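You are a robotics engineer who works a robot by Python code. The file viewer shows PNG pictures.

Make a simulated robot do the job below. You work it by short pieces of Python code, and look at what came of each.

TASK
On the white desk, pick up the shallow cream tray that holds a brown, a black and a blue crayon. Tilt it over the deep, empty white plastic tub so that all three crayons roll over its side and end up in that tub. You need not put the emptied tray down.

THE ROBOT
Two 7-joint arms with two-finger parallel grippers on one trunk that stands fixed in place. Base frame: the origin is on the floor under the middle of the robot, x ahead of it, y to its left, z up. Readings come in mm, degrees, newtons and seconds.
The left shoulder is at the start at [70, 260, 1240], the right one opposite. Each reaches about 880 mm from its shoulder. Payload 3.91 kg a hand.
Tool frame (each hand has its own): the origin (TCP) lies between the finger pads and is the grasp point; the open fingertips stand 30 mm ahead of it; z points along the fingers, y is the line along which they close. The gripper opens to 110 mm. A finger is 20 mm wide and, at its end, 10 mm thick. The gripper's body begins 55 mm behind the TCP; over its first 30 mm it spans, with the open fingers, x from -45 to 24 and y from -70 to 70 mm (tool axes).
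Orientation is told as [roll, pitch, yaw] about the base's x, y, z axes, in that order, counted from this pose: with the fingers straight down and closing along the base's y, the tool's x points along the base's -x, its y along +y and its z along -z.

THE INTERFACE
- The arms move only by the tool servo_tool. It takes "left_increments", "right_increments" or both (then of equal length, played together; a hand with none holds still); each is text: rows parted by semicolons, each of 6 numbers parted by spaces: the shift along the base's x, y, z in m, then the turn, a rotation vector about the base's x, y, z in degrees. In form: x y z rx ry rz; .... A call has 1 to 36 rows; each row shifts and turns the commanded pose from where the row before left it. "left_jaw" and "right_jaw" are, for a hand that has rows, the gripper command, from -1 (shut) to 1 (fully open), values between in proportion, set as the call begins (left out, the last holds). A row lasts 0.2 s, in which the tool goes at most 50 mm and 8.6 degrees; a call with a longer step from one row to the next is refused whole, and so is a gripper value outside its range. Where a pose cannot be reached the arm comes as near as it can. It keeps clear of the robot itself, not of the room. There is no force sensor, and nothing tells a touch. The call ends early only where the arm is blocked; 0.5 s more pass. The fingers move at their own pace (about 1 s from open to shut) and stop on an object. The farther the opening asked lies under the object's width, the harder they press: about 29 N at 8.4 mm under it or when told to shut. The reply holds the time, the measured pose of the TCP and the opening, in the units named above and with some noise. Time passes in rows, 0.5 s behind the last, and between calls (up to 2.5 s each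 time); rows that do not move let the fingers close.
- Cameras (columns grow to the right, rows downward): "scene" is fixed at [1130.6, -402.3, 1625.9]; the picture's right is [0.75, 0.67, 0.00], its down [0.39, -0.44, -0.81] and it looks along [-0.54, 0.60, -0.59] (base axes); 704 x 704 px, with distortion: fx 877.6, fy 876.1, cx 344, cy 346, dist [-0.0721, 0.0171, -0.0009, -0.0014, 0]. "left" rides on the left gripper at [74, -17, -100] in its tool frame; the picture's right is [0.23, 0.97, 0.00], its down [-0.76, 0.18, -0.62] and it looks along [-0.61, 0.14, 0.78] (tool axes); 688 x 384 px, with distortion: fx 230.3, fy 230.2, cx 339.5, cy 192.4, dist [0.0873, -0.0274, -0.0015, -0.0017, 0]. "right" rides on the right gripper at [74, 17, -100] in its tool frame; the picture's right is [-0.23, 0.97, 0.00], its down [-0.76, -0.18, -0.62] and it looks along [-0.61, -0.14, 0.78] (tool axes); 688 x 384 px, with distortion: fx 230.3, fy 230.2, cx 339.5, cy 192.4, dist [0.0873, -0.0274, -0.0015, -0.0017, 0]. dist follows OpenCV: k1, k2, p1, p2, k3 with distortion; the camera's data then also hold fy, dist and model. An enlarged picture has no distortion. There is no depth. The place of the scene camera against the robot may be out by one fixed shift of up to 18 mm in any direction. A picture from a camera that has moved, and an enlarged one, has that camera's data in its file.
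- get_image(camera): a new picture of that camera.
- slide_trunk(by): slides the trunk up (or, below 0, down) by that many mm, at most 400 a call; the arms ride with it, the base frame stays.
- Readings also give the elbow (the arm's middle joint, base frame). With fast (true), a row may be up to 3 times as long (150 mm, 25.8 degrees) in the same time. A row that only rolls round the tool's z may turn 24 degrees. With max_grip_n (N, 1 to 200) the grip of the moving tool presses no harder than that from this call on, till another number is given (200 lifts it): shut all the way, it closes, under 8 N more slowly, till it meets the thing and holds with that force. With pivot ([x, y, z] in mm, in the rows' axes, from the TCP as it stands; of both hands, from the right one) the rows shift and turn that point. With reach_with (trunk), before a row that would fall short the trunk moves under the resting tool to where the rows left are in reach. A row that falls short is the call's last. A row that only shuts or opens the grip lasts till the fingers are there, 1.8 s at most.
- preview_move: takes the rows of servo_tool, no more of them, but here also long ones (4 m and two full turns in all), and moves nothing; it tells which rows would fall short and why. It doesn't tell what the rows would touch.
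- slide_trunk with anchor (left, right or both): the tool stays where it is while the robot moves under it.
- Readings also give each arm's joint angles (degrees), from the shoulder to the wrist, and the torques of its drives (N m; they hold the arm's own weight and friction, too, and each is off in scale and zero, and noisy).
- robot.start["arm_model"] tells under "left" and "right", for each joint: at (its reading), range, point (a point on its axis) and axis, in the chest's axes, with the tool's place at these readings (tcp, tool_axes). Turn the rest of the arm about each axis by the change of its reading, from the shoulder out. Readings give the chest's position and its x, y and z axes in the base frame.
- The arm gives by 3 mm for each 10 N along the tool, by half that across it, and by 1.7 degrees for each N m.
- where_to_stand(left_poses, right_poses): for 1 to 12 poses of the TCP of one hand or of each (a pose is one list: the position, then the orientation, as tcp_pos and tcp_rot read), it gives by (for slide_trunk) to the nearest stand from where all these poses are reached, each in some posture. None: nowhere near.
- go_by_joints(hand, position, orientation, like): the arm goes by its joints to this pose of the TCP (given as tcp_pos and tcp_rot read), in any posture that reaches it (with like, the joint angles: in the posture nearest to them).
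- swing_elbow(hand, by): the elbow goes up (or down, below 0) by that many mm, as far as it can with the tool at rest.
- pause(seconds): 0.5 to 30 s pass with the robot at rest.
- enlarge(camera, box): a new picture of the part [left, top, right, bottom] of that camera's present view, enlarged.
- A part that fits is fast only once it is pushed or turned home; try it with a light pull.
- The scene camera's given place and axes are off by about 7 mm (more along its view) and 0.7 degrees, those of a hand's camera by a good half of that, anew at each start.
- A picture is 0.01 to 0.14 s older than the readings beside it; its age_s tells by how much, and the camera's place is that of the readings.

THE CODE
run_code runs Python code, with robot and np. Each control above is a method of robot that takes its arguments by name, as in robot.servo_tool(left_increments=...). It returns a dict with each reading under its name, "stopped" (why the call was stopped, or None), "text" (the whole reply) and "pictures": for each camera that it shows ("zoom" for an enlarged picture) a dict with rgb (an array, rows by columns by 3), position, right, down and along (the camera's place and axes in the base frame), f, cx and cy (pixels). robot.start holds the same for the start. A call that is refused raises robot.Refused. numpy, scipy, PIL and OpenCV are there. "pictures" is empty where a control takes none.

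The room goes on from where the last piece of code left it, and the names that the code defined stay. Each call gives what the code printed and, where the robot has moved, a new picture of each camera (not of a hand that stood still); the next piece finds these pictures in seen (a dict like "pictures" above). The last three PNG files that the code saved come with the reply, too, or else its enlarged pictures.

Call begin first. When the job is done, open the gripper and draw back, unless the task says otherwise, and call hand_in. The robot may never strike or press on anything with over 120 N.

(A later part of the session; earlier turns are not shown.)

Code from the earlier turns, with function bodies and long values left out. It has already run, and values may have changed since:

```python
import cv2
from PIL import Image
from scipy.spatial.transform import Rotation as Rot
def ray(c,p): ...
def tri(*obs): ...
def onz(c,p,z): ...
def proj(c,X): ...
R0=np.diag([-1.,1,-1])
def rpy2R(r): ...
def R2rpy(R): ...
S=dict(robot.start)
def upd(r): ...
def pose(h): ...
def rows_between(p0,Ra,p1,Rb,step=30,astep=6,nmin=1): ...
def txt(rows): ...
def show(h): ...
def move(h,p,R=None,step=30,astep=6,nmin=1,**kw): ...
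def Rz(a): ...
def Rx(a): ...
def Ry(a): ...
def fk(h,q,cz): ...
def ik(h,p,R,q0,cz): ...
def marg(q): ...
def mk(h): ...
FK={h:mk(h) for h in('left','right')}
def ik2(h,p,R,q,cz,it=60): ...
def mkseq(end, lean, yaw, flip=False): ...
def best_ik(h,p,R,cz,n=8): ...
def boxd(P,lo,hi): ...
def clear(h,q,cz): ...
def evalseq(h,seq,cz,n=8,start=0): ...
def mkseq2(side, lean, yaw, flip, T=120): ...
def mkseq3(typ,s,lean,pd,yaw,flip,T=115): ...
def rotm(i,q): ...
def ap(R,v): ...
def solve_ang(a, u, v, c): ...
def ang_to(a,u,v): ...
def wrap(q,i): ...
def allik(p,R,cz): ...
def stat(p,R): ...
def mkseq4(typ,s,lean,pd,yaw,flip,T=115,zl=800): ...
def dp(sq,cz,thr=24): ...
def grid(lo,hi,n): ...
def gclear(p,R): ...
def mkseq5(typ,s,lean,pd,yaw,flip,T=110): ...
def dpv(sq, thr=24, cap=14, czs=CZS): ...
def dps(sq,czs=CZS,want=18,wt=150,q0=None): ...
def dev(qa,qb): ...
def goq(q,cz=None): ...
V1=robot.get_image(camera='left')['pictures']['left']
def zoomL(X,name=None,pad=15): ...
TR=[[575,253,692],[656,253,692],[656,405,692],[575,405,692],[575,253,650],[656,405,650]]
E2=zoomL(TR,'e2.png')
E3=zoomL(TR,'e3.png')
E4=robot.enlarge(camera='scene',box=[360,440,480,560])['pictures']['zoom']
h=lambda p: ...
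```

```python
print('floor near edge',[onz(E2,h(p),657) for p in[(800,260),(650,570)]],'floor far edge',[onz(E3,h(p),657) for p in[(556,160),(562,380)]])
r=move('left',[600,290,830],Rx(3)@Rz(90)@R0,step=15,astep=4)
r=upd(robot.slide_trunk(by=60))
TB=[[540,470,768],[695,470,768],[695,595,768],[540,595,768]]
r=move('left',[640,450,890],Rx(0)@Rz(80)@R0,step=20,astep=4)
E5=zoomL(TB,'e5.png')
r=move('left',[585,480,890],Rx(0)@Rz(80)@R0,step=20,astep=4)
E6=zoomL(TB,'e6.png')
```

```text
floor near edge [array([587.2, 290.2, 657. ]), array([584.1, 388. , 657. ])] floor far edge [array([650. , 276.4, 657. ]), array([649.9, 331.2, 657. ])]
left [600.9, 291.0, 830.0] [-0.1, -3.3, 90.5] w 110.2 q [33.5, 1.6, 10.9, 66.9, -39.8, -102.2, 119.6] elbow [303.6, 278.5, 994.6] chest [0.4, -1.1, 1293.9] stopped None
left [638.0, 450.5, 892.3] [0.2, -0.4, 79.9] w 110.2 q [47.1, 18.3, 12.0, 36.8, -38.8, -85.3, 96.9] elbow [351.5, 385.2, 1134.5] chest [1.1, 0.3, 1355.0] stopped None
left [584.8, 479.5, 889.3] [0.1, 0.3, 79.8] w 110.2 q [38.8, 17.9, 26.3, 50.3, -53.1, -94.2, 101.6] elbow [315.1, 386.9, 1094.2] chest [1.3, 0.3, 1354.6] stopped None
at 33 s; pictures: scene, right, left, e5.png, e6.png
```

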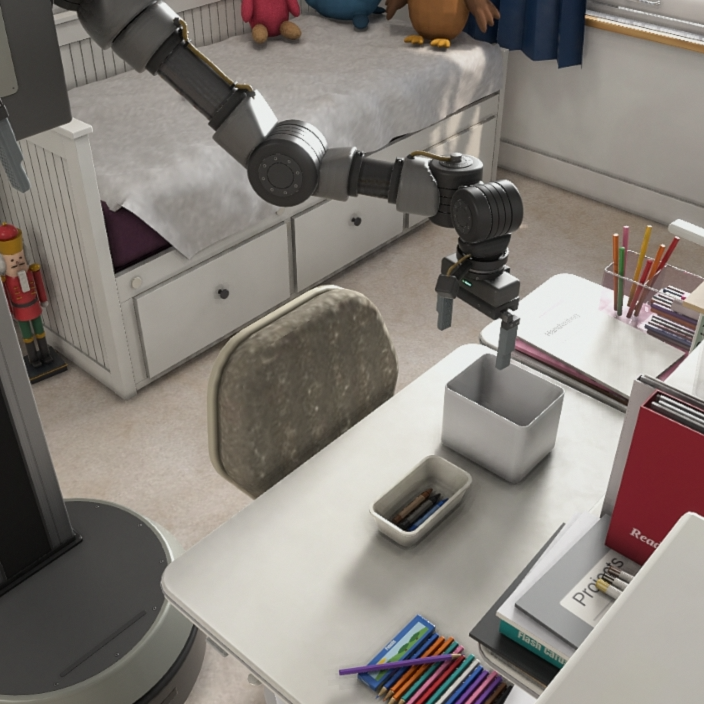

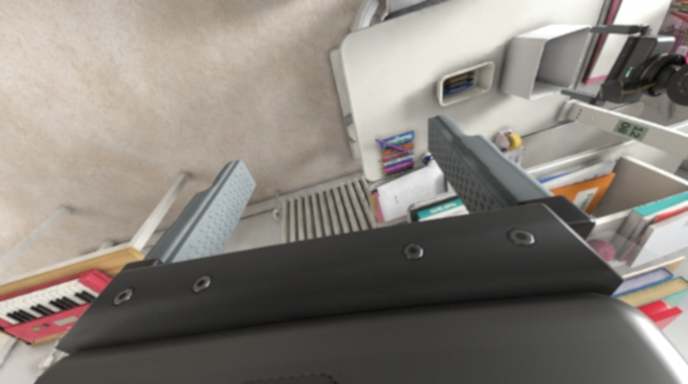

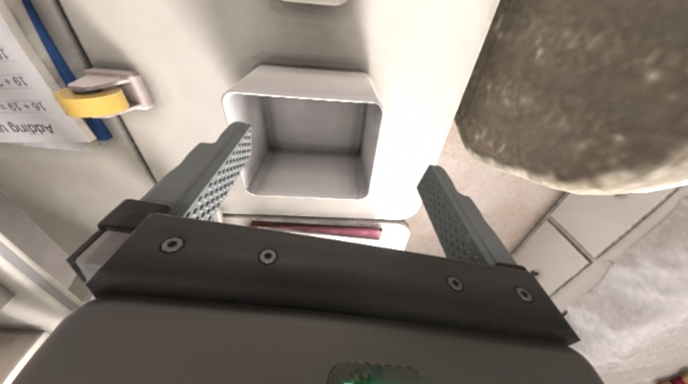

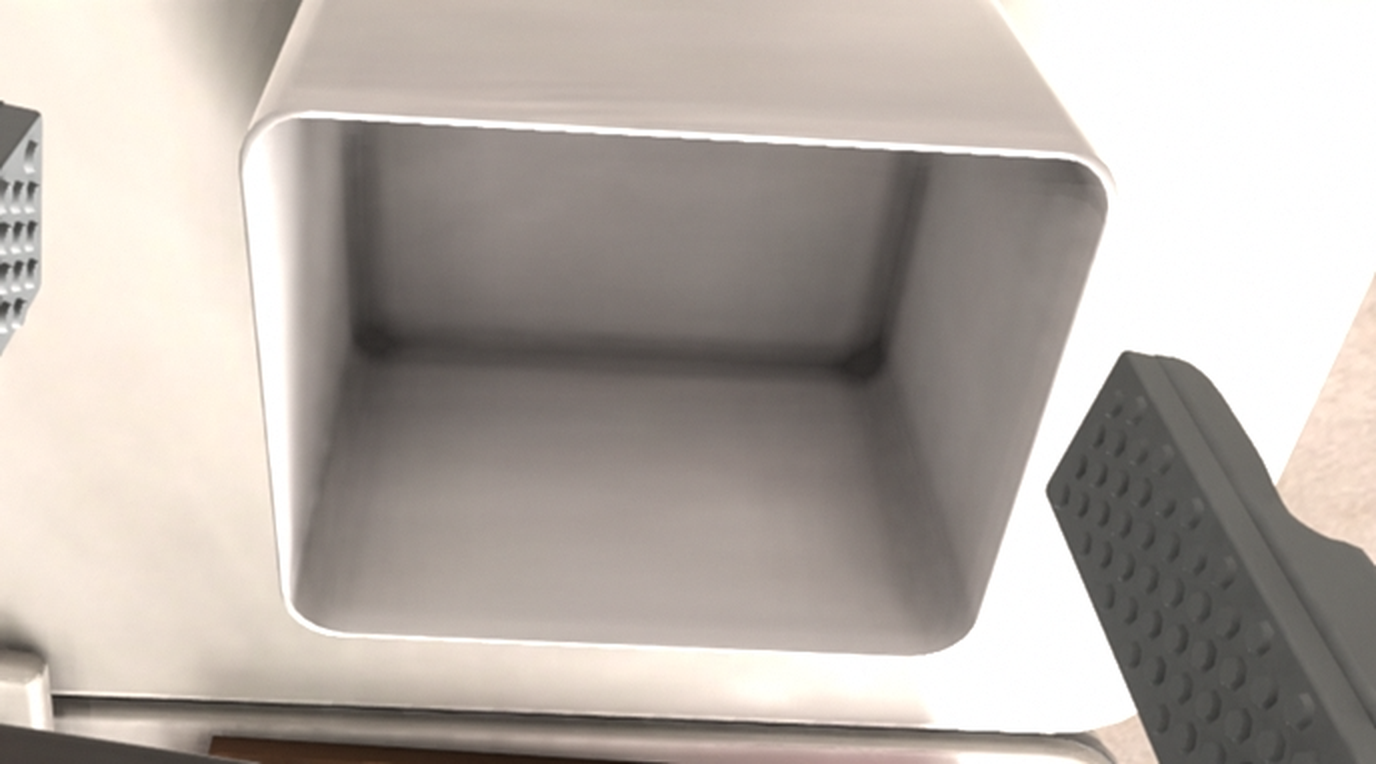

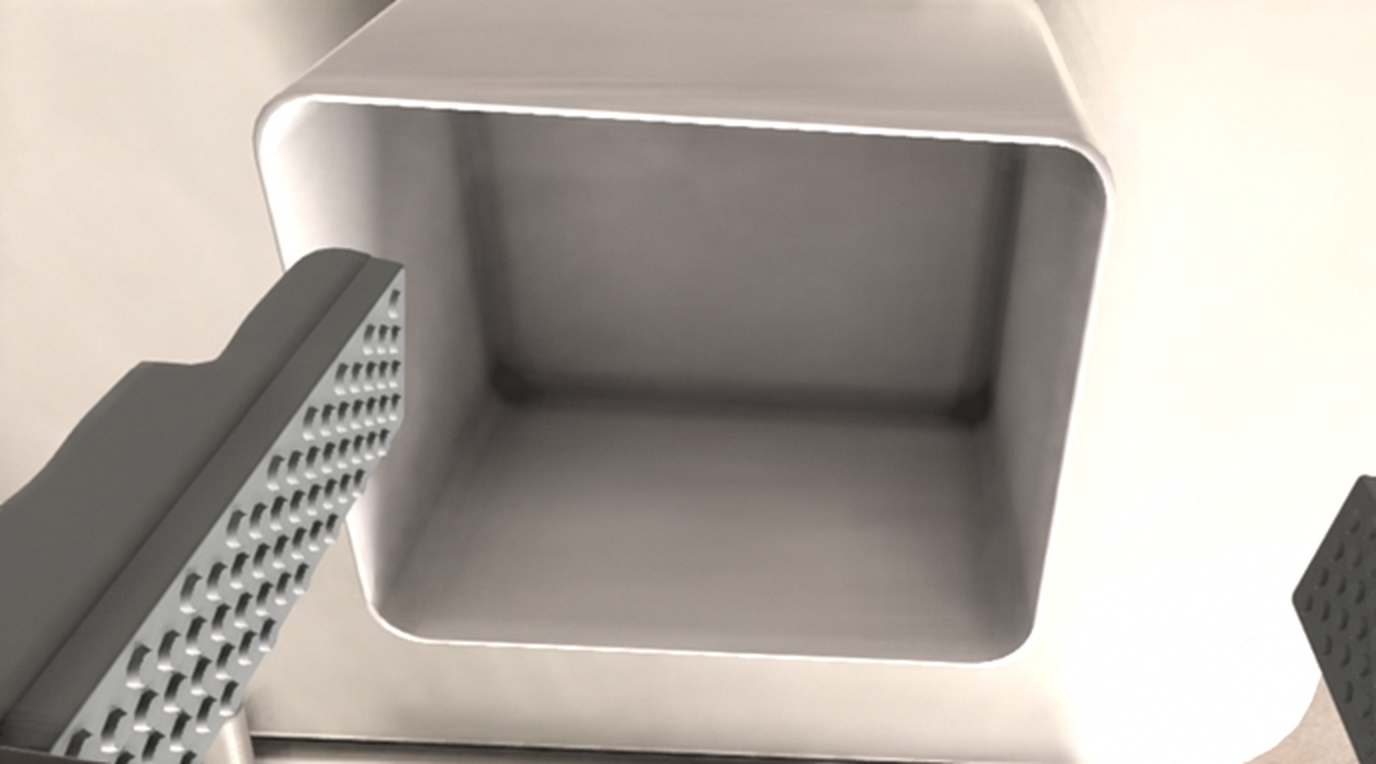

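```python
V6=seen['left']
for z in(762,768,774):
    print(z)
    print('  -y',[onz(E5,h(p),z)[:2] for p in[(330,116),(1040,155)]],[onz(E6,h(p),z)[:2] for p in[(340,99),(1040,141)]])
    print('  +y',[onz(E5,h(p),z)[:2] for p in[(350,635),(900,656)]],[onz(E6,h(p),z)[:2] for p in[(440,642),(970,663)]])
    print('  +x',[onz(E5,h(p),z)[:2] for p in[(245,190),(284,580)]],[onz(E6,h(p),z)[:2] for p in[(260,160),(366,580)]])
    print('  -x',[onz(E5,h(p),z)[:2] for p in[(1108,225),(982,610)]],[onz(E6,h(p),z)[:2] for p in[(1110,215),(1038,610)]])
# chair box check against the last picture
im=V6['rgb'].copy()
for X in [[x,y,z] for x in(280,330,365) for y in(450,500,530,560) for z in(848,)]:
    u=proj(V6,X)[0];print(X,u.round())
for p in[(455,125),(470,150),(520,175),(600,192)]: print(p,[onz(V6,p,z) for z in(700,760,820,848)])
```

```text
762
  -y [array([678.8, 474.8]), array([557.2, 475.6])] [array([679.3, 472.1]), array([556.9, 473.1])]
  +y [array([681.3, 595.7]), array([557.9, 595.8])] [array([681.9, 593.7]), array([557.6, 594.1])]
  +x [array([694.5, 489.2]), array([694.7, 580.1])] [array([695.8, 483.3]), array([695.5, 576.4])]
  -x [array([541.7, 488.1]), array([542.7, 581. ])] [array([542.3, 485.7]), array([543.6, 577.5])]
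768
  -y [array([677.9, 472.2]), array([559.4, 473. ])] [array([676.9, 470.3]), array([557.8, 471.3])]
  +y [array([680.3, 589.9]), array([560.1, 590.1])] [array([679.5, 588.7]), array([558.4, 589.1])]
  +x [array([693.1, 486.2]), array([693.3, 574.7])] [array([693. , 481.3]), array([692.7, 571.9])]
  -x [array([544.4, 485.1]), array([545.3, 575.6])] [array([543.5, 483.5]), array([544.8, 573. ])]
774
  -y [array([676.9, 469.6]), array([561.7, 470.4])] [array([674.6, 468.5]), array([558.6, 469.5])]
  +y [array([679.2, 584.2]), array([562.3, 584.3])] [array([677. , 583.8]), array([559.3, 584.1])]
  +x [array([691.8, 483.2]), array([691.9, 569.4])] [array([690.2, 479.2]), array([690. , 567.4])]
  -x [array([547. , 482.2]), array([547.9, 570.3])] [array([544.8, 481.4]), array([546. , 568.4])]
[280, 450, 848] [747. 137.]
[280, 500, 848] [734. 190.]
[280, 530, 848] [705. 219.]
[280, 560, 848] [676. 243.]
[330, 450, 848] [739. 126.]
[330, 500, 848] [685. 188.]
[330, 530, 848] [652. 217.]
[330, 560, 848] [623. 242.]
[365, 450, 848] [703. 120.]
[365, 500, 848] [641. 186.]
[365, 530, 848] [610. 216.]
[365, 560, 848] [584. 240.]
(455, 125) [array([435.6, 515.9, 700. ]), array([467.5, 492.8, 760. ]), array([499.4, 469.7, 820. ]), array([514.4, 458.9, 848. ])]
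(470, 150) [array([402.4, 550.1, 700. ]), array([441.2, 519.9, 760. ]), array([480. , 489.7, 820. ]), array([498.1, 475.6, 848. ])]
(520, 175) [array([315.1, 587.8, 700. ]), array([371.9, 549.8, 760. ]), array([428.8, 511.8, 820. ]), array([455.3, 494.1, 848. ])]
(600, 192) [array([182.2, 613.5, 700. ]), array([266.6, 570.2, 760. ]), array([350.9, 526.9, 820. ]), array([390.3, 506.6, 848. ])]
at 33 s; pictures: none, as the robot has not moved
```

```python
TUB=([543,470,650],[694,590,769]);CH=([260,250,500],[365,550,848])
TC=np.array([618.5,329,696.])
def rrect(a,b,r,z,n=5):
    P=[]
    for sx,sy,a0 in((1,1,0),(-1,1,90),(-1,-1,180),(1,-1,270)):
        for t in np.radians(np.linspace(a0,a0+90,n)):P.append([sx*(a-r)+r*np.cos(t),sy*(b-r)+r*np.sin(t),z])
    P=np.array(P);return np.vstack([np.linspace(P[i],P[(i+1)%len(P)],2 if (i+1)%n else 8)[:-1] for i in range(len(P))])
TRAY=np.vstack([rrect(42,78.7,16,0),rrect(34,71,12,-44)])
LIP=np.array([-37.7,0,0])
def grasp(lean):
    Rg=Ry(8)@Rx(lean)@Rz(90)@R0
    s=(673+10*np.sin(np.radians(lean))+30*np.cos(np.radians(lean))*.99-696)
    return np.array([658.3+(s+.4)*np.tan(np.radians(8)),329-(s+8)*np.tan(np.radians(lean)),696+s]),Rg
def pourpose(g,Rg,yaw,t,back=22,zmin=790,cl=15):
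    pour=Rz(yaw)@np.array([-1.,0,0]);ax=np.cross([0,0,1],pour)
    Rt=Rot.from_rotvec(ax*t,degrees=True).as_matrix()@Rz(yaw)
    for zl in np.arange(zmin,900,2.):
        lip=np.array([618.5,530,zl])-pour*back
        c=lip-Rt@LIP;P=c+Rt@(g-TC)
        if (TRAY@Rt.T+c)[:,2].min()-769>=cl and gclear(P,Rt@Rg)>=cl:break
    return P,Rt@Rg,zl
def plan(lean,yaw,T=120):
    g,Rg=grasp(lean);sq=[(g+[0,0,z],Rg) for z in(0,50,100,150)];zs=[]
    for t in np.arange(0,T+1,10):
        P,R,zl=pourpose(g,Rg,yaw,t);zs.append(zl)
        if t==0:
            for f in np.linspace(0,1,7)[1:-1]: sq.append(((g+[0,0,150])*(1-f)+P*f,Rz(yaw*f)@Rg))
        sq.append((P,R))
    return sq,zs
PL={}
for lean in(15,22,30):
    for yaw in(-60,-70,-80):
        sq,zs=plan(lean,yaw);v,path,czs,ss=dps(sq,q0=np.array([51,8,-25,35,-35,-80,130]),want=15);PL[lean,yaw]=(sq,path,czs,ss)
        print(lean,yaw,round(v),None if path is None else (path[0].round(),path[-1].round(),czs[[0,3,9,15,-1]],ss.min().round()),zs[8:])
```

```text
15 -60 4464 (array([ 57.,   8., -15.,  23., -36., -87., 125.]), array([ 39.,  51., -23.,  33., -51.,  77., 117.]), array([1160, 1280, 1280, 1280, 1120]), np.float64(12.0)) [np.float64(790.0), np.float64(790.0), np.float64(790.0), np.float64(798.0), np.float64(820.0)]
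15 -70 4983 (array([ 57.,   8., -15.,  23., -36., -87., 125.]), array([ 58.,  54., -47.,  27., -57.,  89., 119.]), array([1160, 1280, 1280, 1200, 1040]), np.float64(10.0)) [np.float64(790.0), np.float64(790.0), np.float64(790.0), np.float64(800.0), np.float64(820.0)]
15 -80 1000000000 None [np.float64(790.0), np.float64(790.0), np.float64(790.0), np.float64(796.0), np.float64(814.0)]
22 -60 4126 (array([ 57.,   7., -22.,  25., -32., -88., 125.]), array([ 31.,  47.,  -9.,  36., -52.,  67., 113.]), array([1160, 1280, 1280, 1280, 1160]), np.float64(11.0)) [np.float64(790.0), np.float64(790.0), np.float64(790.0), np.float64(802.0), np.float64(822.0)]
22 -70 4732 (array([ 57.,   7., -22.,  25., -32., -88., 125.]), array([ 40.,  51., -31.,  33., -40.,  81., 129.]), array([1160, 1280, 1280, 1240, 1120]), np.float64(13.0)) [np.float64(790.0), np.float64(790.0), np.float64(790.0), np.float64(798.0), np.float64(818.0)]
22 -80 5787 (array([ 57.,   7., -22.,  25., -32., -88., 125.]), array([ 60.,  54., -54.,  25., -48.,  94., 130.]), array([1160, 1280, 1280, 1200, 1040]), np.float64(10.0)) [np.float64(790.0), np.float64(790.0), np.float64(790.0), np.float64(798.0), np.float64(816.0)]
30 -60 4520 (array([ 57.,   5., -31.,  23., -26., -89., 124.]), array([ 28.,  41., -14.,  28., -34.,  71., 120.]), array([1160, 1280, 1280, 1280, 1240]), np.float64(9.0)) [np.float64(790.0), np.float64(790.0), np.float64(790.0), np.float64(798.0), np.float64(818.0)]
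30 -70 4623 (array([ 57.,   5., -31.,  23., -26., -89., 124.]), array([ 30.,  48., -14.,  39., -42.,  69., 126.]), array([1160, 1280, 1280, 1280, 1160]), np.float64(12.0)) [np.float64(790.0), np.float64(790.0), np.float64(790.0), np.float64(800.0), np.float64(820.0)]
30 -80 5442 (array([ 57.,   5., -31.,  23., -26., -89., 124.]), array([ 44.,  54., -30.,  34., -51.,  78., 127.]), array([1160, 1280, 1240, 1200, 1080]), np.float64(9.0)) [np.float64(790.0), np.float64(790.0), np.float64(790.0), np.float64(798.0), np.float64(812.0)]
at 33 s; pictures: none, as the robot has not moved
```

```python
LEAN,YAW=25,-68
G,RGR=grasp(LEAN);print(G,R2rpy(RGR))
sq,zs=plan(LEAN,YAW)
for c in(1280,1240,1200,1160):
    v,path,czs,ss=dps(sq[9:],czs=[c],q0=np.array([40,35,-23,70,-60,-60,102]),want=15)
    print(c,round(v),None if path is None else ss.round())
v,path,czs,ss=dps(sq,q0=np.array([51,8,-25,35,-35,-80,130]),want=15)
for (p,R),q,c,s in zip(sq,path,czs,ss):
    P=FK['left'](q,c)[2];print(p.round(),q.round(),c,round(s),P[3].round(),P[4].round(),P[5].round())
r=move('left',[620,340,870],Rx(10)@Rz(90)@R0,step=20,astep=4)
r=upd(robot.slide_trunk(by=-75));show('left')
r=move('left',G+[0,0,90],RGR,step=15,astep=3,left_jaw=-1+2*26/110)
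```

```text
[659.50071398 321.47215118 704.14352389] [  8.81463018 -24.74026115  86.28685516]
1280 1000000000 None
1240 1000000000 None
1200 5203 [ 4.  9. 15. 21. 27. 33. 39. 45. 48. 39. 28. 18. 12.]
1160 8357 [ 4. 10. 15. 21. 27. 33. 39. 44. 45. 36. 26. 17. 12.]
[660. 321. 704.] [ 57.   6. -26.  24. -30. -89. 126.] 1160 22 [402. 286. 978.] [624. 281. 904.] [684. 241. 875.]
[660. 321. 754.] [ 56.   7. -24.  28. -32. -92. 126.] 1200 23 [ 398.  291. 1012.] [624. 284. 950.] [684. 241. 925.]
[660. 321. 804.] [ 55.   7. -22.  31. -33. -95. 127.] 1240 20 [ 396.  294. 1049.] [624. 286. 997.] [684. 241. 975.]
[660. 321. 854.] [ 55.   7. -20.  34. -34. -98. 127.] 1280 17 [ 394.  296. 1086.] [ 624.  288. 1044.] [ 684.  241. 1025.]
[658. 340. 851.] [ 51.  10. -20.  42. -42. -96. 123.] 1280 19 [ 380.  318. 1069.] [ 612.  310. 1041.] [ 666.  257. 1022.]
[656. 359. 848.] [ 48.  14. -20.  48. -48. -93. 117.] 1280 22 [ 366.  340. 1056.] [ 599.  333. 1039.] [ 647.  276. 1019.]
[654. 378. 845.] [ 46.  18. -21.  53. -54. -88. 113.] 1280 27 [ 353.  364. 1050.] [ 587.  357. 1041.] [ 629.  298. 1016.]
[653. 396. 842.] [ 45.  22. -24.  57. -58. -80. 108.] 1280 26 [ 341.  392. 1050.] [ 575.  383. 1044.] [ 612.  323. 1013.]
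[651. 415. 839.] [ 44.  28. -29.  60. -60. -71. 102.] 1280 24 [ 329.  422. 1055.] [ 563.  408. 1049.] [ 597.  351. 1010.]
[649. 434. 836.] [ 44.  33. -33.  63. -58. -61.  93.] 1280 26 [ 316.  450. 1063.] [ 549.  434. 1052.] [ 584.  381. 1007.]
[648. 436. 850.] [ 43.  36. -30.  66. -62. -51.  98.] 1280 22 [ 302.  471. 1066.] [ 536.  464. 1067.] [ 572.  412. 1022.]
[646. 441. 861.] [ 41.  40. -27.  68. -62. -41. 100.] 1280 22 [ 286.  491. 1070.] [ 520.  494. 1075.] [ 559.  444. 1029.]
[644. 447. 868.] [ 38.  43. -24.  68. -60. -29. 101.] 1280 24 [ 269.  506. 1071.] [ 503.  523. 1074.] [ 545.  477. 1028.]
[640. 456. 873.] [ 35.  44. -20.  66. -58. -18. 100.] 1280 26 [ 254.  516. 1068.] [ 485.  552. 1064.] [ 532.  510. 1019.]
[636. 466. 876.] [ 33.  45. -18.  62. -57.  -6.  99.] 1280 27 [ 243.  523. 1068.] [ 470.  580. 1051.] [ 519.  542. 1004.]
[632. 477. 876.] [ 33.  46. -19.  55. -56.   8.  98.] 1280 28 [ 239.  527. 1070.] [ 457.  604. 1033.] [507. 573. 982.]
[627. 489. 873.] [ 32.  49. -17.  54. -57.  19. 101.] 1240 27 [ 232.  538. 1040.] [ 446.  628. 1006.] [496. 600. 954.]
[622. 502. 869.] [ 33.  50. -15.  52. -58.  29. 104.] 1200 26 [ 228.  546. 1007.] [436. 650. 975.] [486. 623. 922.]
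[617. 514. 869.] [ 33.  51. -12.  50. -60.  38. 107.] 1160 24 [225. 552. 974.] [427. 667. 945.] [478. 642. 893.]
[612. 527. 866.] [ 32.  52.  -9.  49. -60.  46. 111.] 1120 15 [222. 555. 937.] [419. 680. 911.] [473. 656. 860.]
[607. 539. 869.] [ 35.  51. -14.  40. -58.  59. 112.] 1120 13 [234. 550. 938.] [419. 685. 889.] [469. 665. 833.]
[602. 550. 884.] [ 37.  50. -15.  34. -58.  69. 114.] 1120 11 [244. 544. 939.] [419. 687. 876.] [468. 668. 820.]
left [622.7, 340.7, 870.7] [-0.3, -9.7, 90.2] w 110.2 q [37.8, 9.8, -0.7, 55.0, -36.5, -92.4, 121.2] elbow [324.9, 323.2, 1077.4] chest [1.1, 0.1, 1354.9] stopped None
left [622.8, 341.2, 795.7] [-0.3, -9.6, 90.0] w 110.2 q [38.1, 9.9, -0.5, 54.5, -37.9, -92.3, 122.4] elbow [324.4, 325.9, 1005.8] chest [0.0, 0.5, 1279.0] stopped None
left [659.0, 320.8, 793.8] [9.1, -25.1, 86.3] w 25.7 q [58.8, 1.9, -28.6, 11.6, -10.7, -79.9, 110.0] elbow [407.5, 258.5, 1105.9] chest [0.3, -1.0, 1279.8] stopped None
at 38 s; pictures: scene, right, left
```

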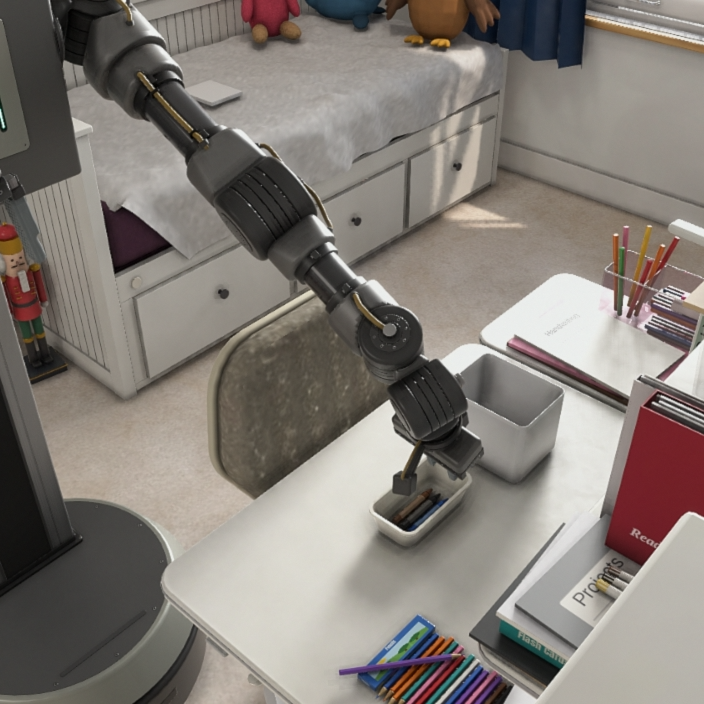

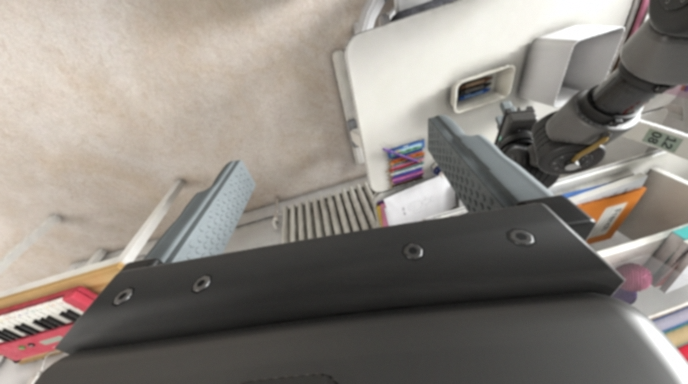

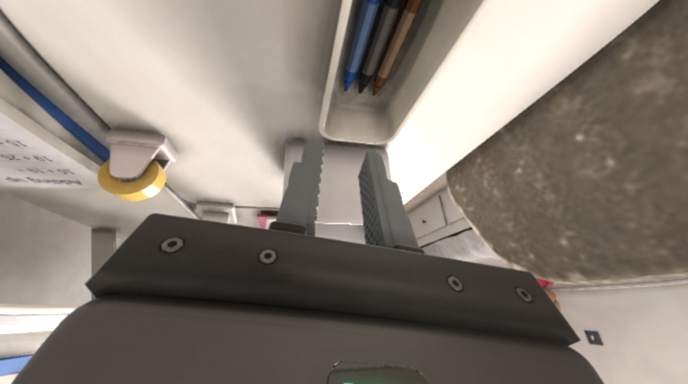

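```python
r=move('left',G+[4,0,115],RGR,step=10)
r=upd(robot.slide_trunk(by=-80));show('left')
r=move('left',G+[4,0,32],RGR,step=5)
v=robot.get_image(camera='left')['pictures']['left']
z=robot.enlarge(camera='left',box=[200,30,486,190])['pictures']['zoom']
im=cv2.resize(z['rgb'],None,fx=2,fy=2,interpolation=cv2.INTER_CUBIC)
def draw(im,c,X,col=(255,0,0),s=2,r=2):
    for u in proj(c,X):
        if np.abs(u).max()<5000:cv2.circle(im,(int(round(u[0]*s+(s-1)/2)),int(round(u[1]*s+(s-1)/2))),r,col,-1)
draw(im,z,rrect(42,78.7,16,-2)+TC)
p,R=pose('left');w=S['left_grip_width']/2
draw(im,z,np.array([[x,y,30] for x in(-10,10) for y in(-w,w)])@R.T+p,(0,255,0))
Image.fromarray(im).save('a.png')
```

```text
left [663.8, 322.7, 820.1] [8.6, -24.7, 86.5] w 25.7 q [56.3, 5.3, -25.9, 24.0, -20.7, -88.2, 117.5] elbow [400.2, 279.9, 1092.9] chest [0.2, -0.2, 1280.6] stopped None
left [663.8, 322.4, 739.6] [8.5, -24.7, 86.5] w 25.7 q [56.0, 5.1, -26.0, 23.9, -18.1, -88.0, 115.2] elbow [397.1, 276.9, 1013.0] chest [-0.7, 0.3, 1203.1] stopped None
left [663.6, 321.1, 737.1] [8.5, -24.7, 86.5] w 25.7 q [56.0, 4.8, -26.3, 23.3, -17.6, -87.5, 115.0] elbow [401.0, 278.4, 1012.4] chest [-0.4, 0.3, 1203.1] stopped None
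at 41 s; pictures: scene, right, left, a.png
```

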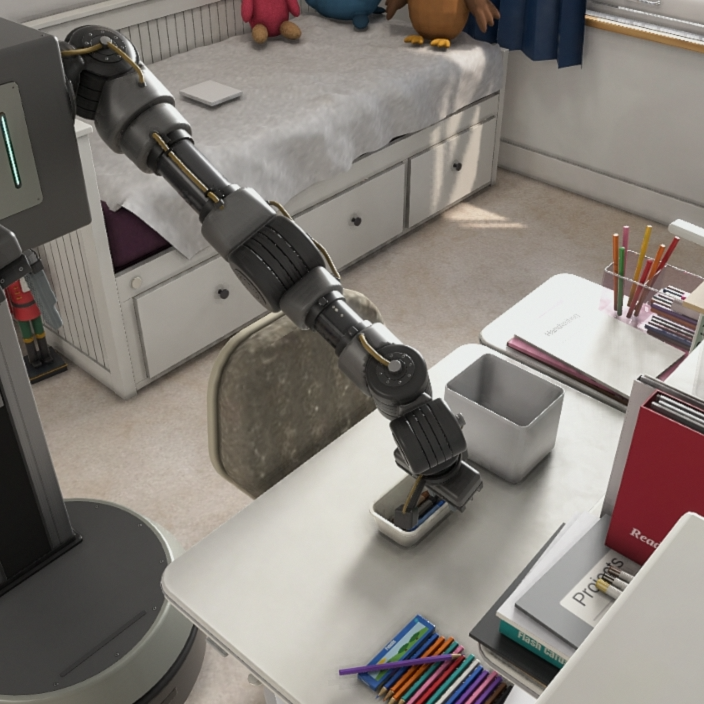

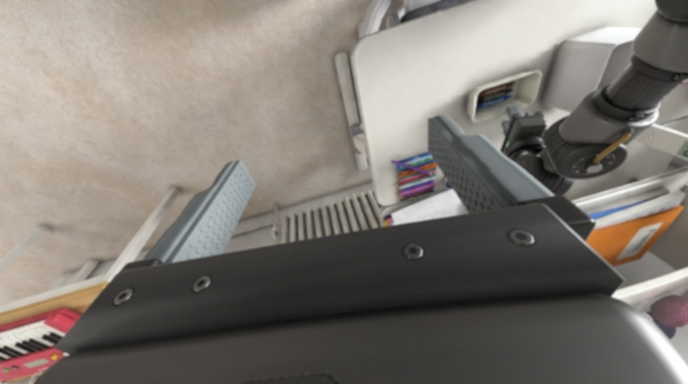

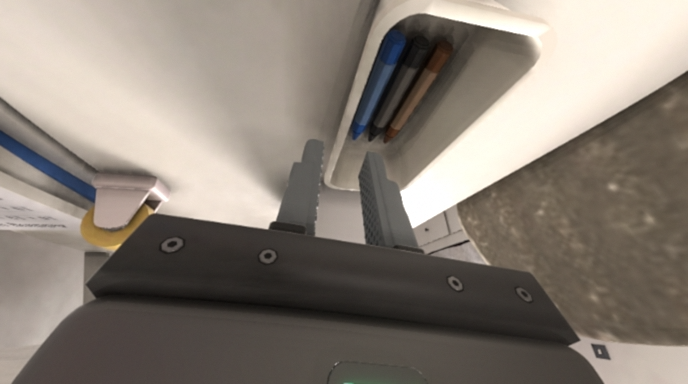

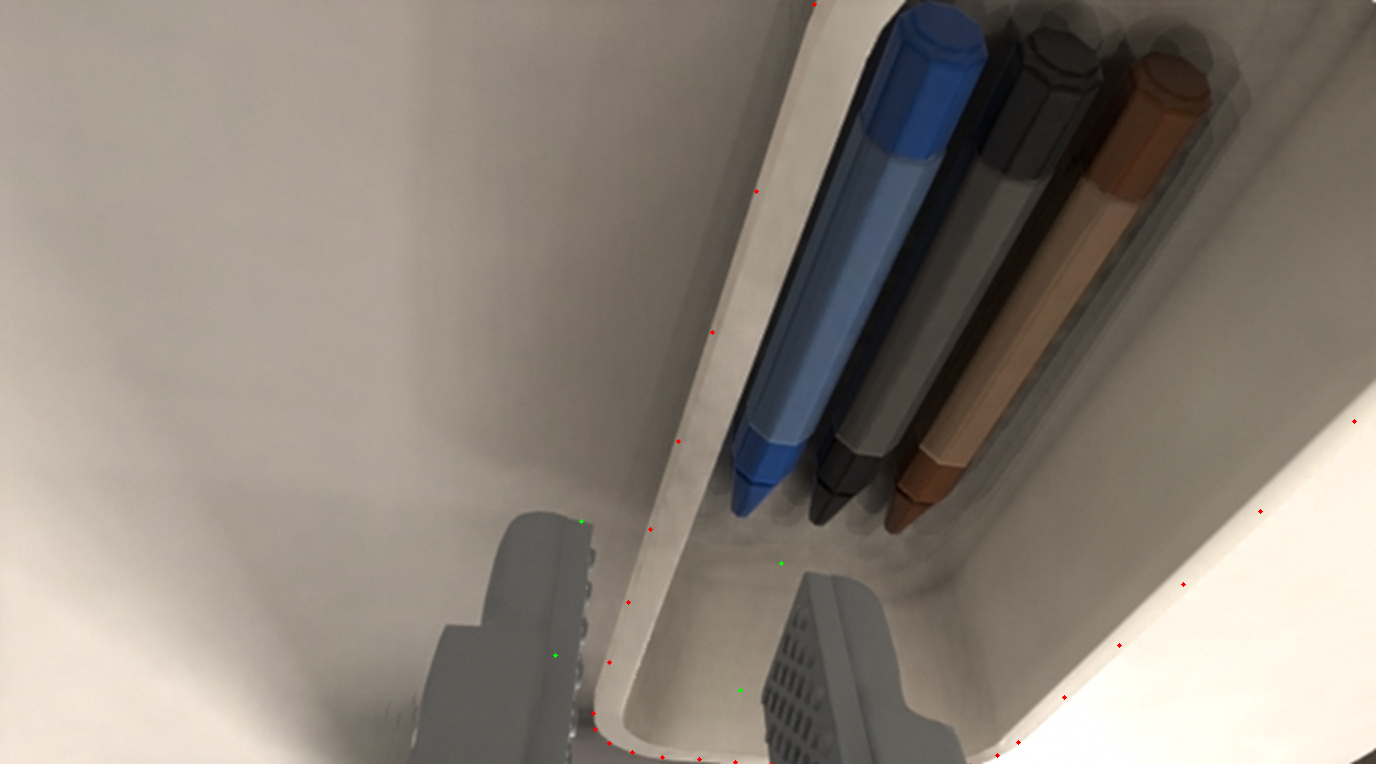

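```python
G=G+[2.5,0,0];TC=TC+[2.5,0,0]
r=upd(robot.slide_trunk(by=-25));show('left')
r=move('left',G,RGR,step=4)
z=robot.enlarge(camera='left',box=[200,60,486,220])['pictures']['zoom']
Image.fromarray(cv2.resize(z['rgb'],None,fx=2,fy=2,interpolation=cv2.INTER_CUBIC)).save('a.png')
```

```text
left [663.3, 322.8, 711.6] [8.6, -24.8, 86.5] w 25.7 q [56.0, 5.0, -26.2, 23.6, -18.4, -87.7, 115.6] elbow [399.5, 278.6, 990.6] chest [-1.5, 0.7, 1176.1] stopped None
left [662.4, 321.2, 704.1] [9.2, -24.4, 85.9] w 25.7 q [56.8, 4.2, -26.8, 20.0, -16.6, -85.2, 113.7] elbow [401.8, 274.7, 994.2] chest [1.3, 0.1, 1176.2] stopped None
at 43 s; pictures: scene, right, left, a.png
```

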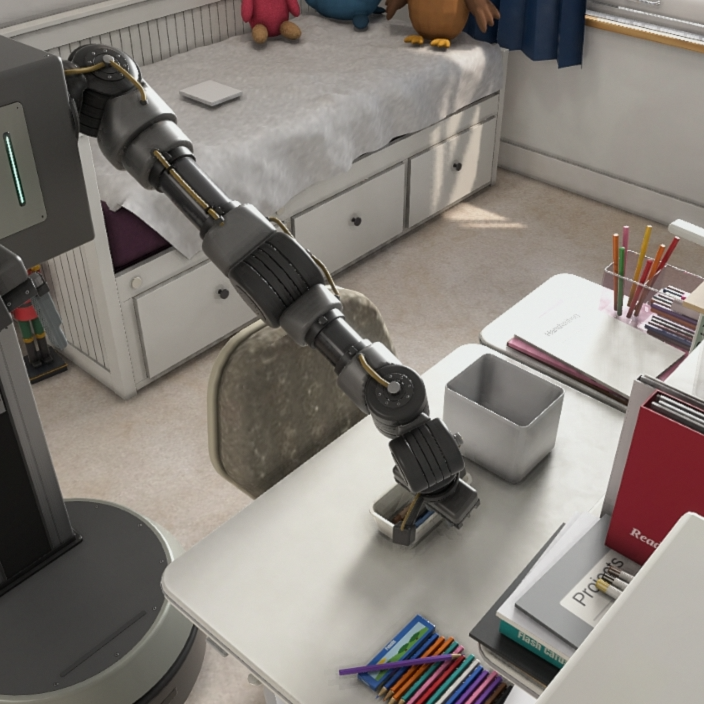

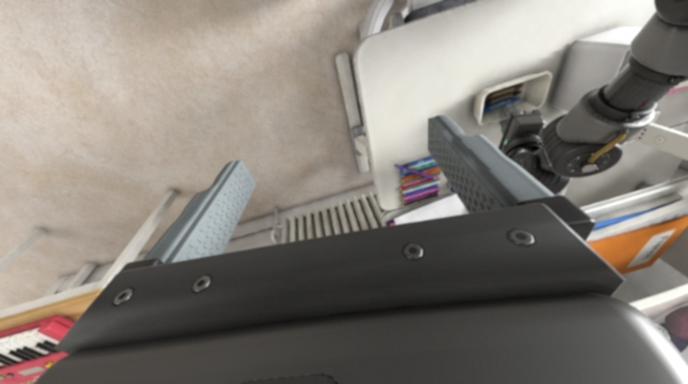

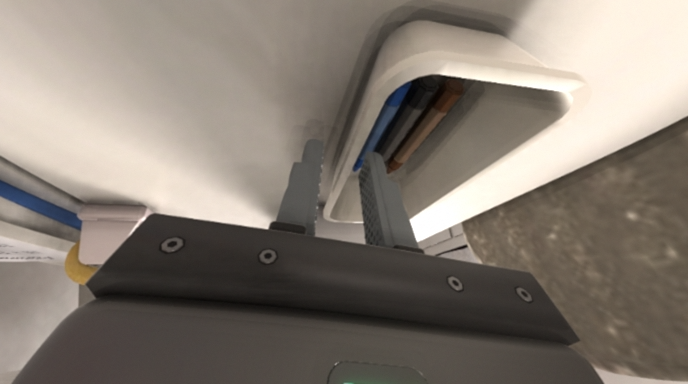

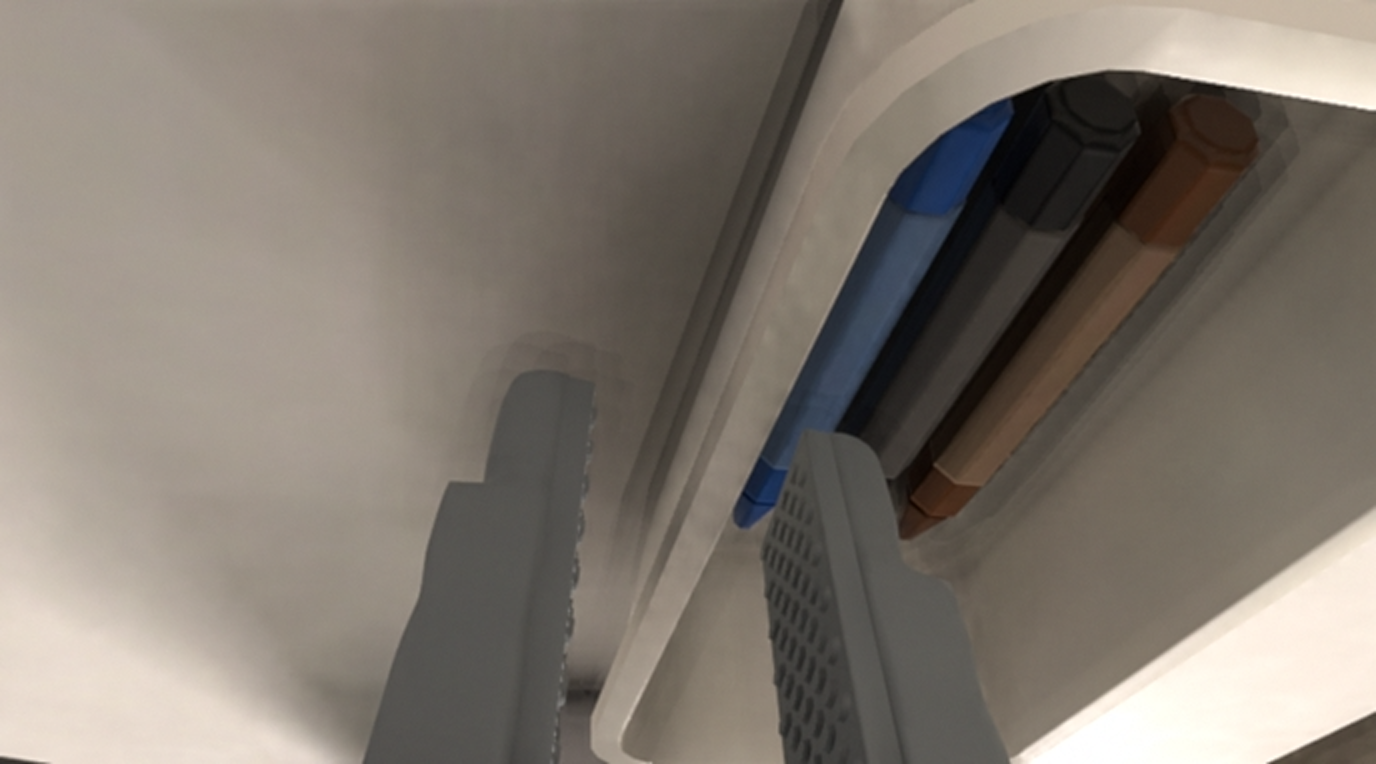

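```python
r=upd(robot.servo_tool(left_increments='0 0 0 0 0 0; 0 0 0 0 0 0; 0 0 0 0 0 0; 0 0 0 0 0 0',left_jaw=-1));show('left')
H0=robot.get_image(camera='left')['pictures']['left']
z=robot.enlarge(camera='left',box=[200,60,486,220])['pictures']['zoom']
Image.fromarray(cv2.resize(z['rgb'],None,fx=2,fy=2,interpolation=cv2.INTER_CUBIC)).save('a.png')
PG,RG_=pose('left')
```

```text
left [661.6, 320.9, 704.1] [9.4, -24.5, 85.6] w 2.0 q [57.2, 4.0, -26.9, 19.2, -16.2, -85.1, 113.3] elbow [405.8, 272.1, 993.7] chest [0.9, -0.1, 1176.2] stopped None
at 45 s; pictures: scene, left, a.png
```

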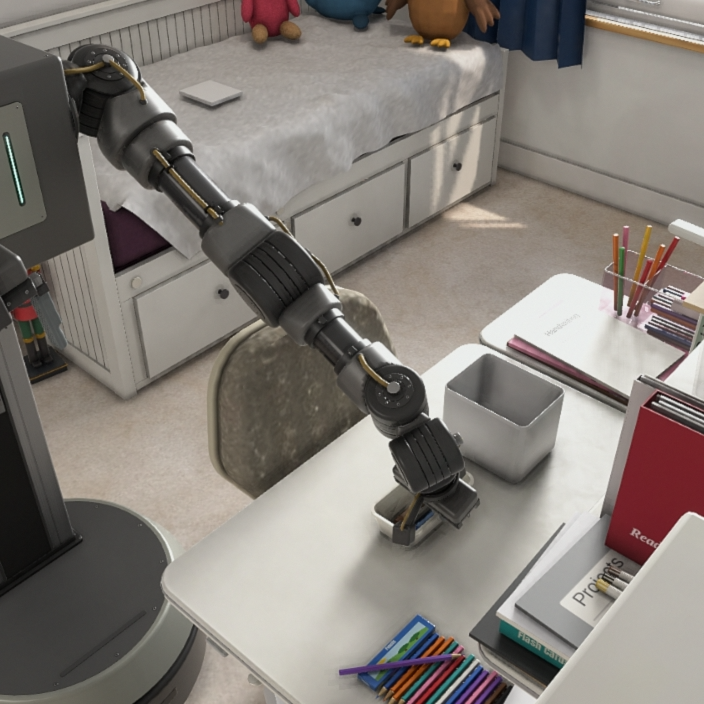

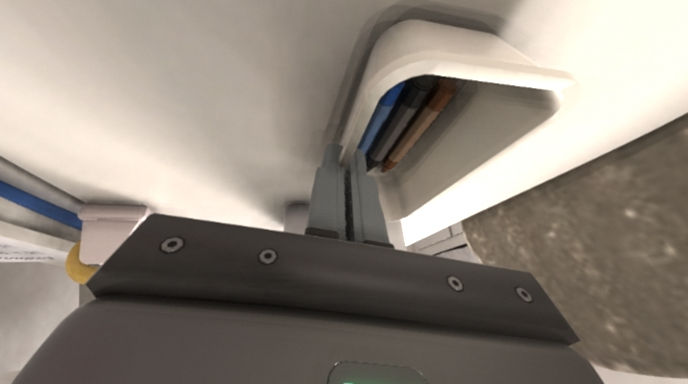

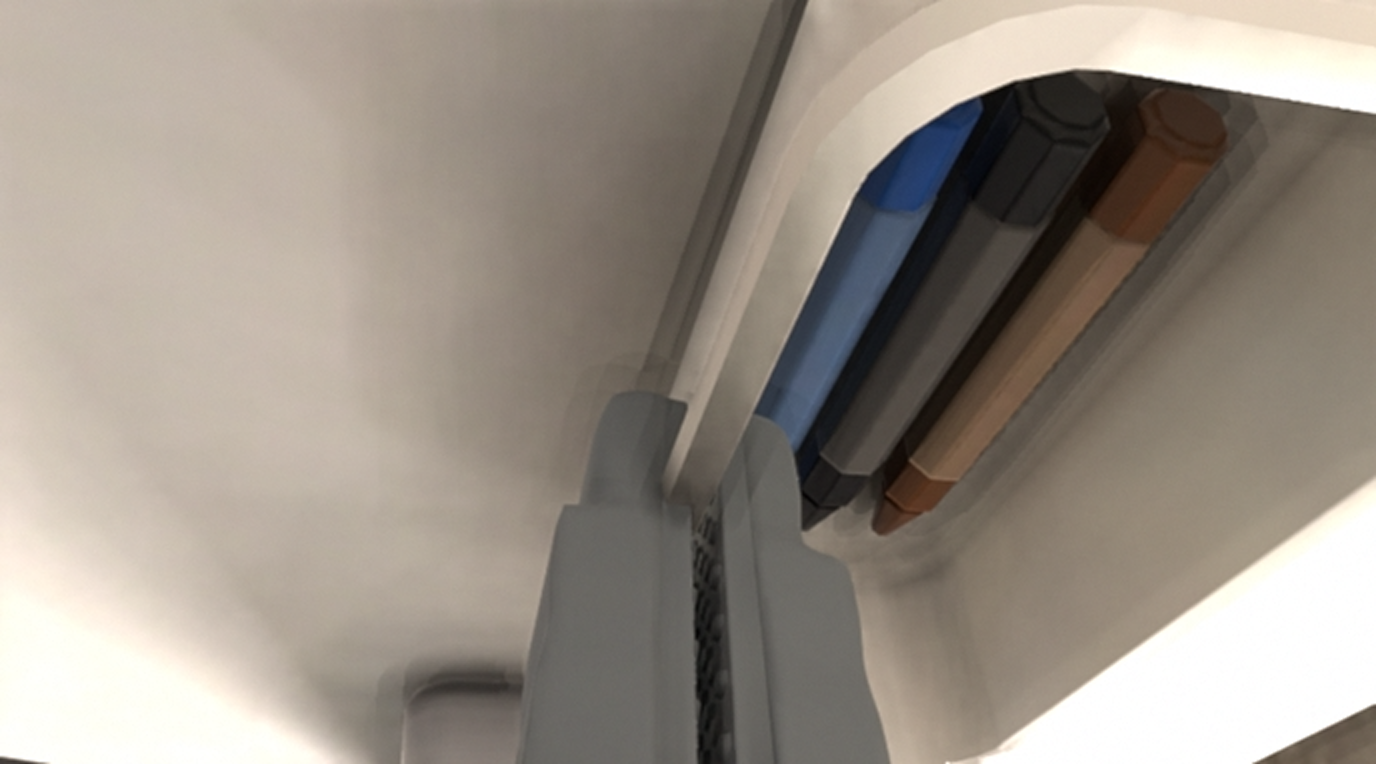

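```python
r=upd(robot.servo_tool(left_increments=txt([[0,0,0.005,0,0,0]]*5)));show('left')
z=robot.enlarge(camera='left',box=[200,60,486,220])['pictures']['zoom']
Image.fromarray(cv2.resize(z['rgb'],None,fx=2,fy=2,interpolation=cv2.INTER_CUBIC)).save('a.png')
```

```text
left [660.6, 322.3, 728.7] [9.0, -24.4, 85.8] w 1.9 q [53.9, 6.3, -23.0, 31.6, -22.3, -93.8, 117.3] elbow [392.5, 292.7, 977.2] chest [1.1, 0.1, 1176.2] stopped None
at 46 s; pictures: scene, left, a.png
```

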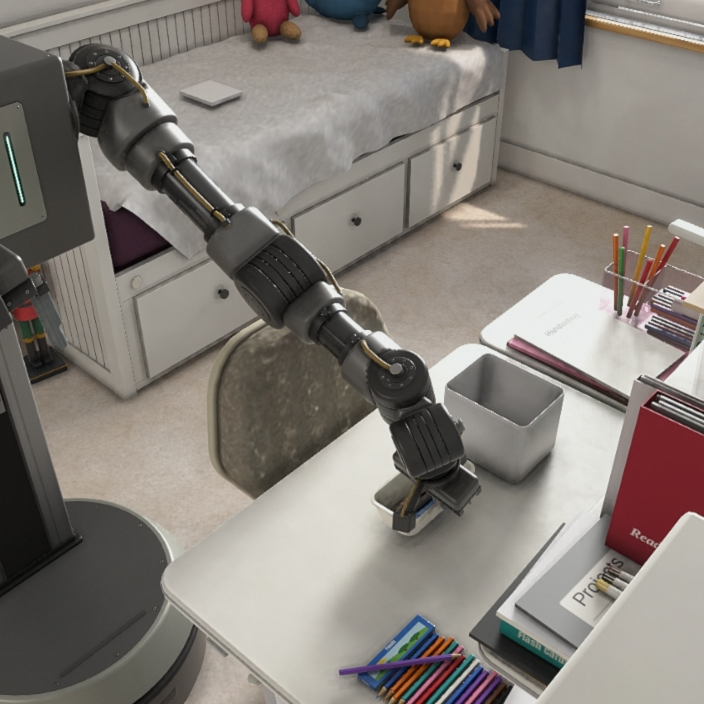

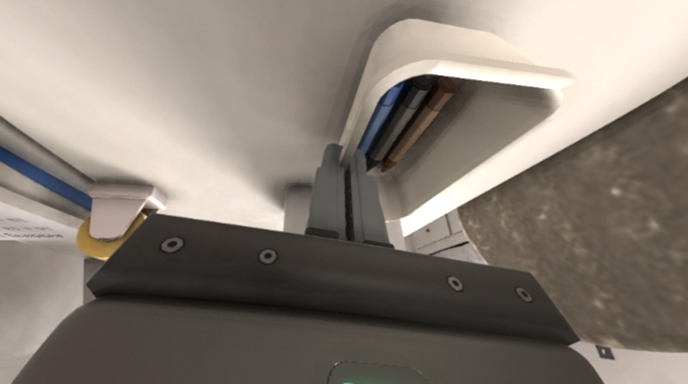

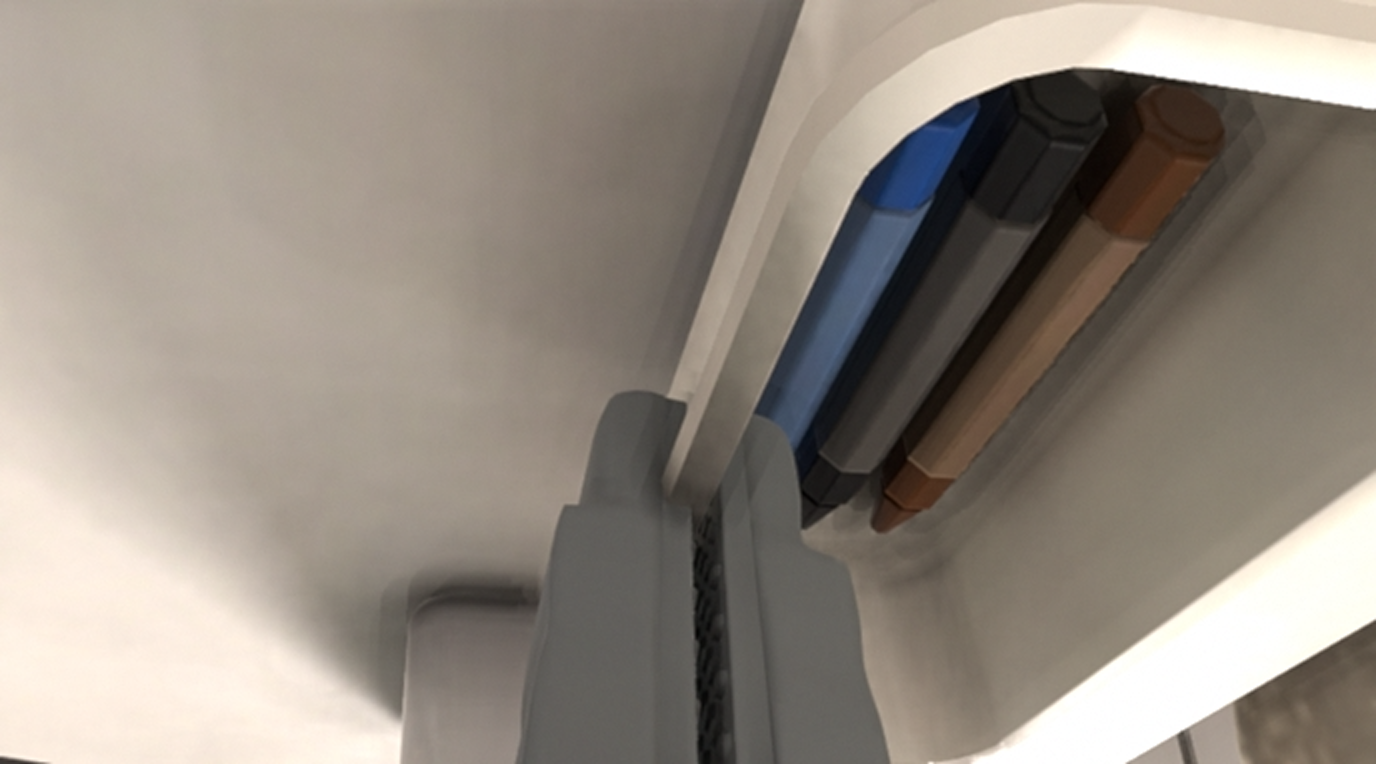

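```python
r=upd(robot.slide_trunk(by=105));show('left')
r=move('left',G+[0,0,148],RGR,step=8)
TUB=([543,470,650],[697,590,769])
def pourpose(g,Rg,yaw,t,back=22,zmin=792,cl=15):
    pour=Rz(yaw)@np.array([-1.,0,0]);ax=np.cross([0,0,1],pour)
    Rt=Rot.from_rotvec(ax*t,degrees=True).as_matrix()@Rz(yaw)
    for zl in np.arange(zmin,900,1.):
        lip=np.array([620.5,530,zl])-pour*back
        c=lip-Rt@LIP;P=c+Rt@(g-TC)
        if (TRAY@Rt.T+c)[:,2].min()-769>=cl and gclear(P,Rt@Rg)>=cl:break
    return P,Rt@Rg,zl
def path_rows(wps,step=30,astep=6):
    p0,Ra=pose('left');rows=[]
    for p,R in wps:
        rows+=rows_between(p0,Ra,p,R,step,astep);p0,Ra=np.array(p,float),R
    return rows
P0_,R0_,zl=pourpose(G,RGR,YAW,0,cl=28);print(P0_,zl)
wps=[(P0_,R0_)]+[pourpose(G,RGR,YAW,t)[:2] for t in range(10,121,10)]
print(robot.preview_move(left_increments=txt(path_rows(wps,1000,100)))['text'])
```

```text
left [662.0, 322.1, 834.3] [9.0, -24.3, 85.8] w 1.9 q [54.0, 6.4, -22.9, 31.7, -23.0, -94.0, 117.8] elbow [391.7, 289.4, 1083.7] chest [1.6, 1.1, 1280.0] stopped None
left [661.8, 320.9, 852.5] [9.0, -25.1, 86.4] w 1.9 q [53.4, 6.8, -21.3, 36.2, -24.2, -98.4, 118.5] elbow [392.3, 294.5, 1081.3] chest [1.3, 1.1, 1280.0] stopped None
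[651.24345153 433.81194205 849.14352389] 841.0
left hand would fall short: row 11, 12, 13 (row 11: the arm is stretched; short by 7.0 mm and 5.0 degrees; the last pose is in reach with the trunk moved by -200.0 mm; with reach_with the robot looks for a place from which the rows are in reach)
at 49 s; pictures: scene, right, left
```

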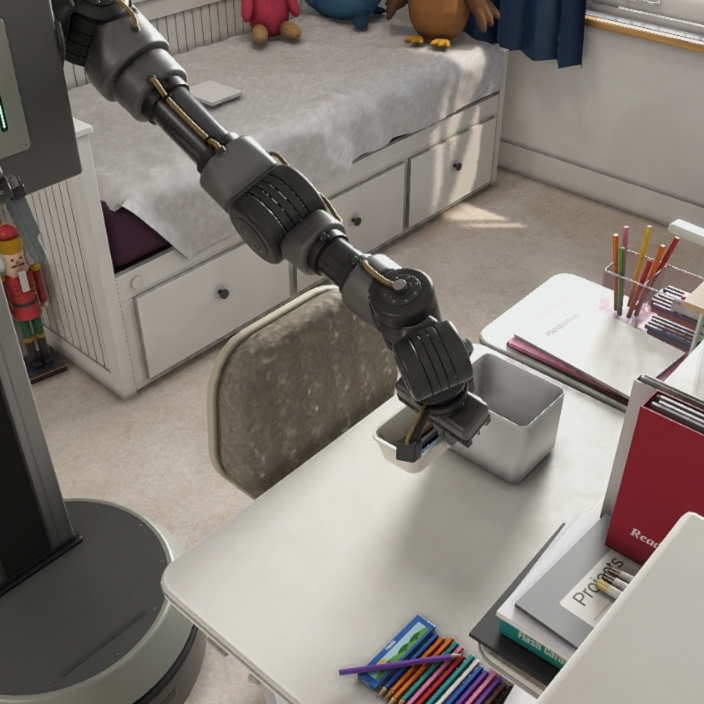

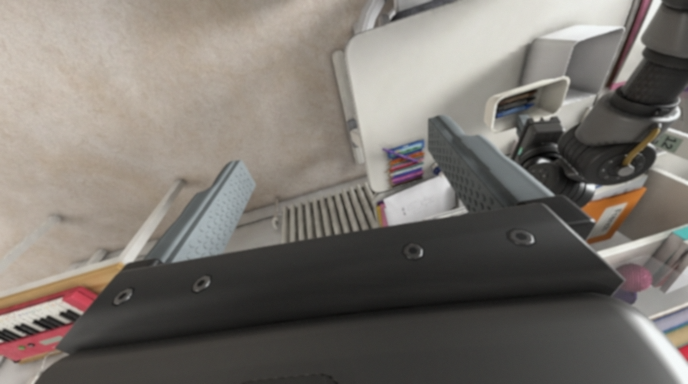

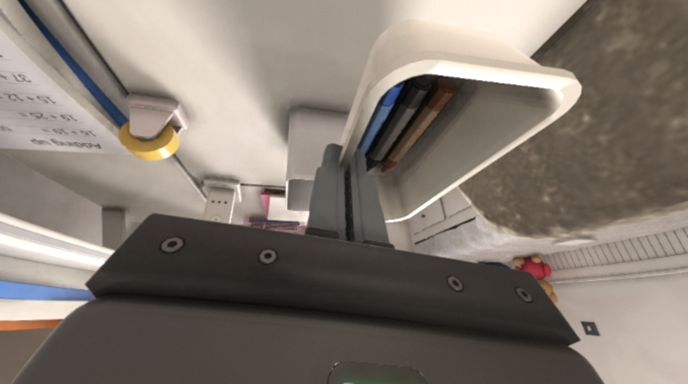

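```python
def armclr():
    q=np.array(S['left_joint angles']);cz=S['chest position'][2];a,B,P,_=FK['left'](q,cz)
    pts=np.vstack([np.linspace(P[2],P[3],6),np.linspace(P[3],P[4],8),P[5],P[6]])
    print('axis-to-chair',boxd(pts,*CH).min().round(),'gripper clr',round(gclear(*pose('left'))),'W5',P[4].round(),'W6',P[5].round(),'margin',round(marg(q)))
r=move('left',P0_,R0_,step=8,astep=3.5);armclr()
```

```text
left [650.7, 432.9, 849.6] [8.6, -24.7, 18.2] w 1.9 q [40.1, 29.2, -20.4, 64.9, -57.8, -69.0, 84.0] elbow [312.3, 435.1, 1043.5] chest [0.9, -0.8, 1279.1] stopped None
axis-to-chair 193.0 gripper clr 127 W5 [ 542.  437. 1050.] W6 [ 585.  380. 1018.] margin 26
at 53 s; pictures: scene, left
```

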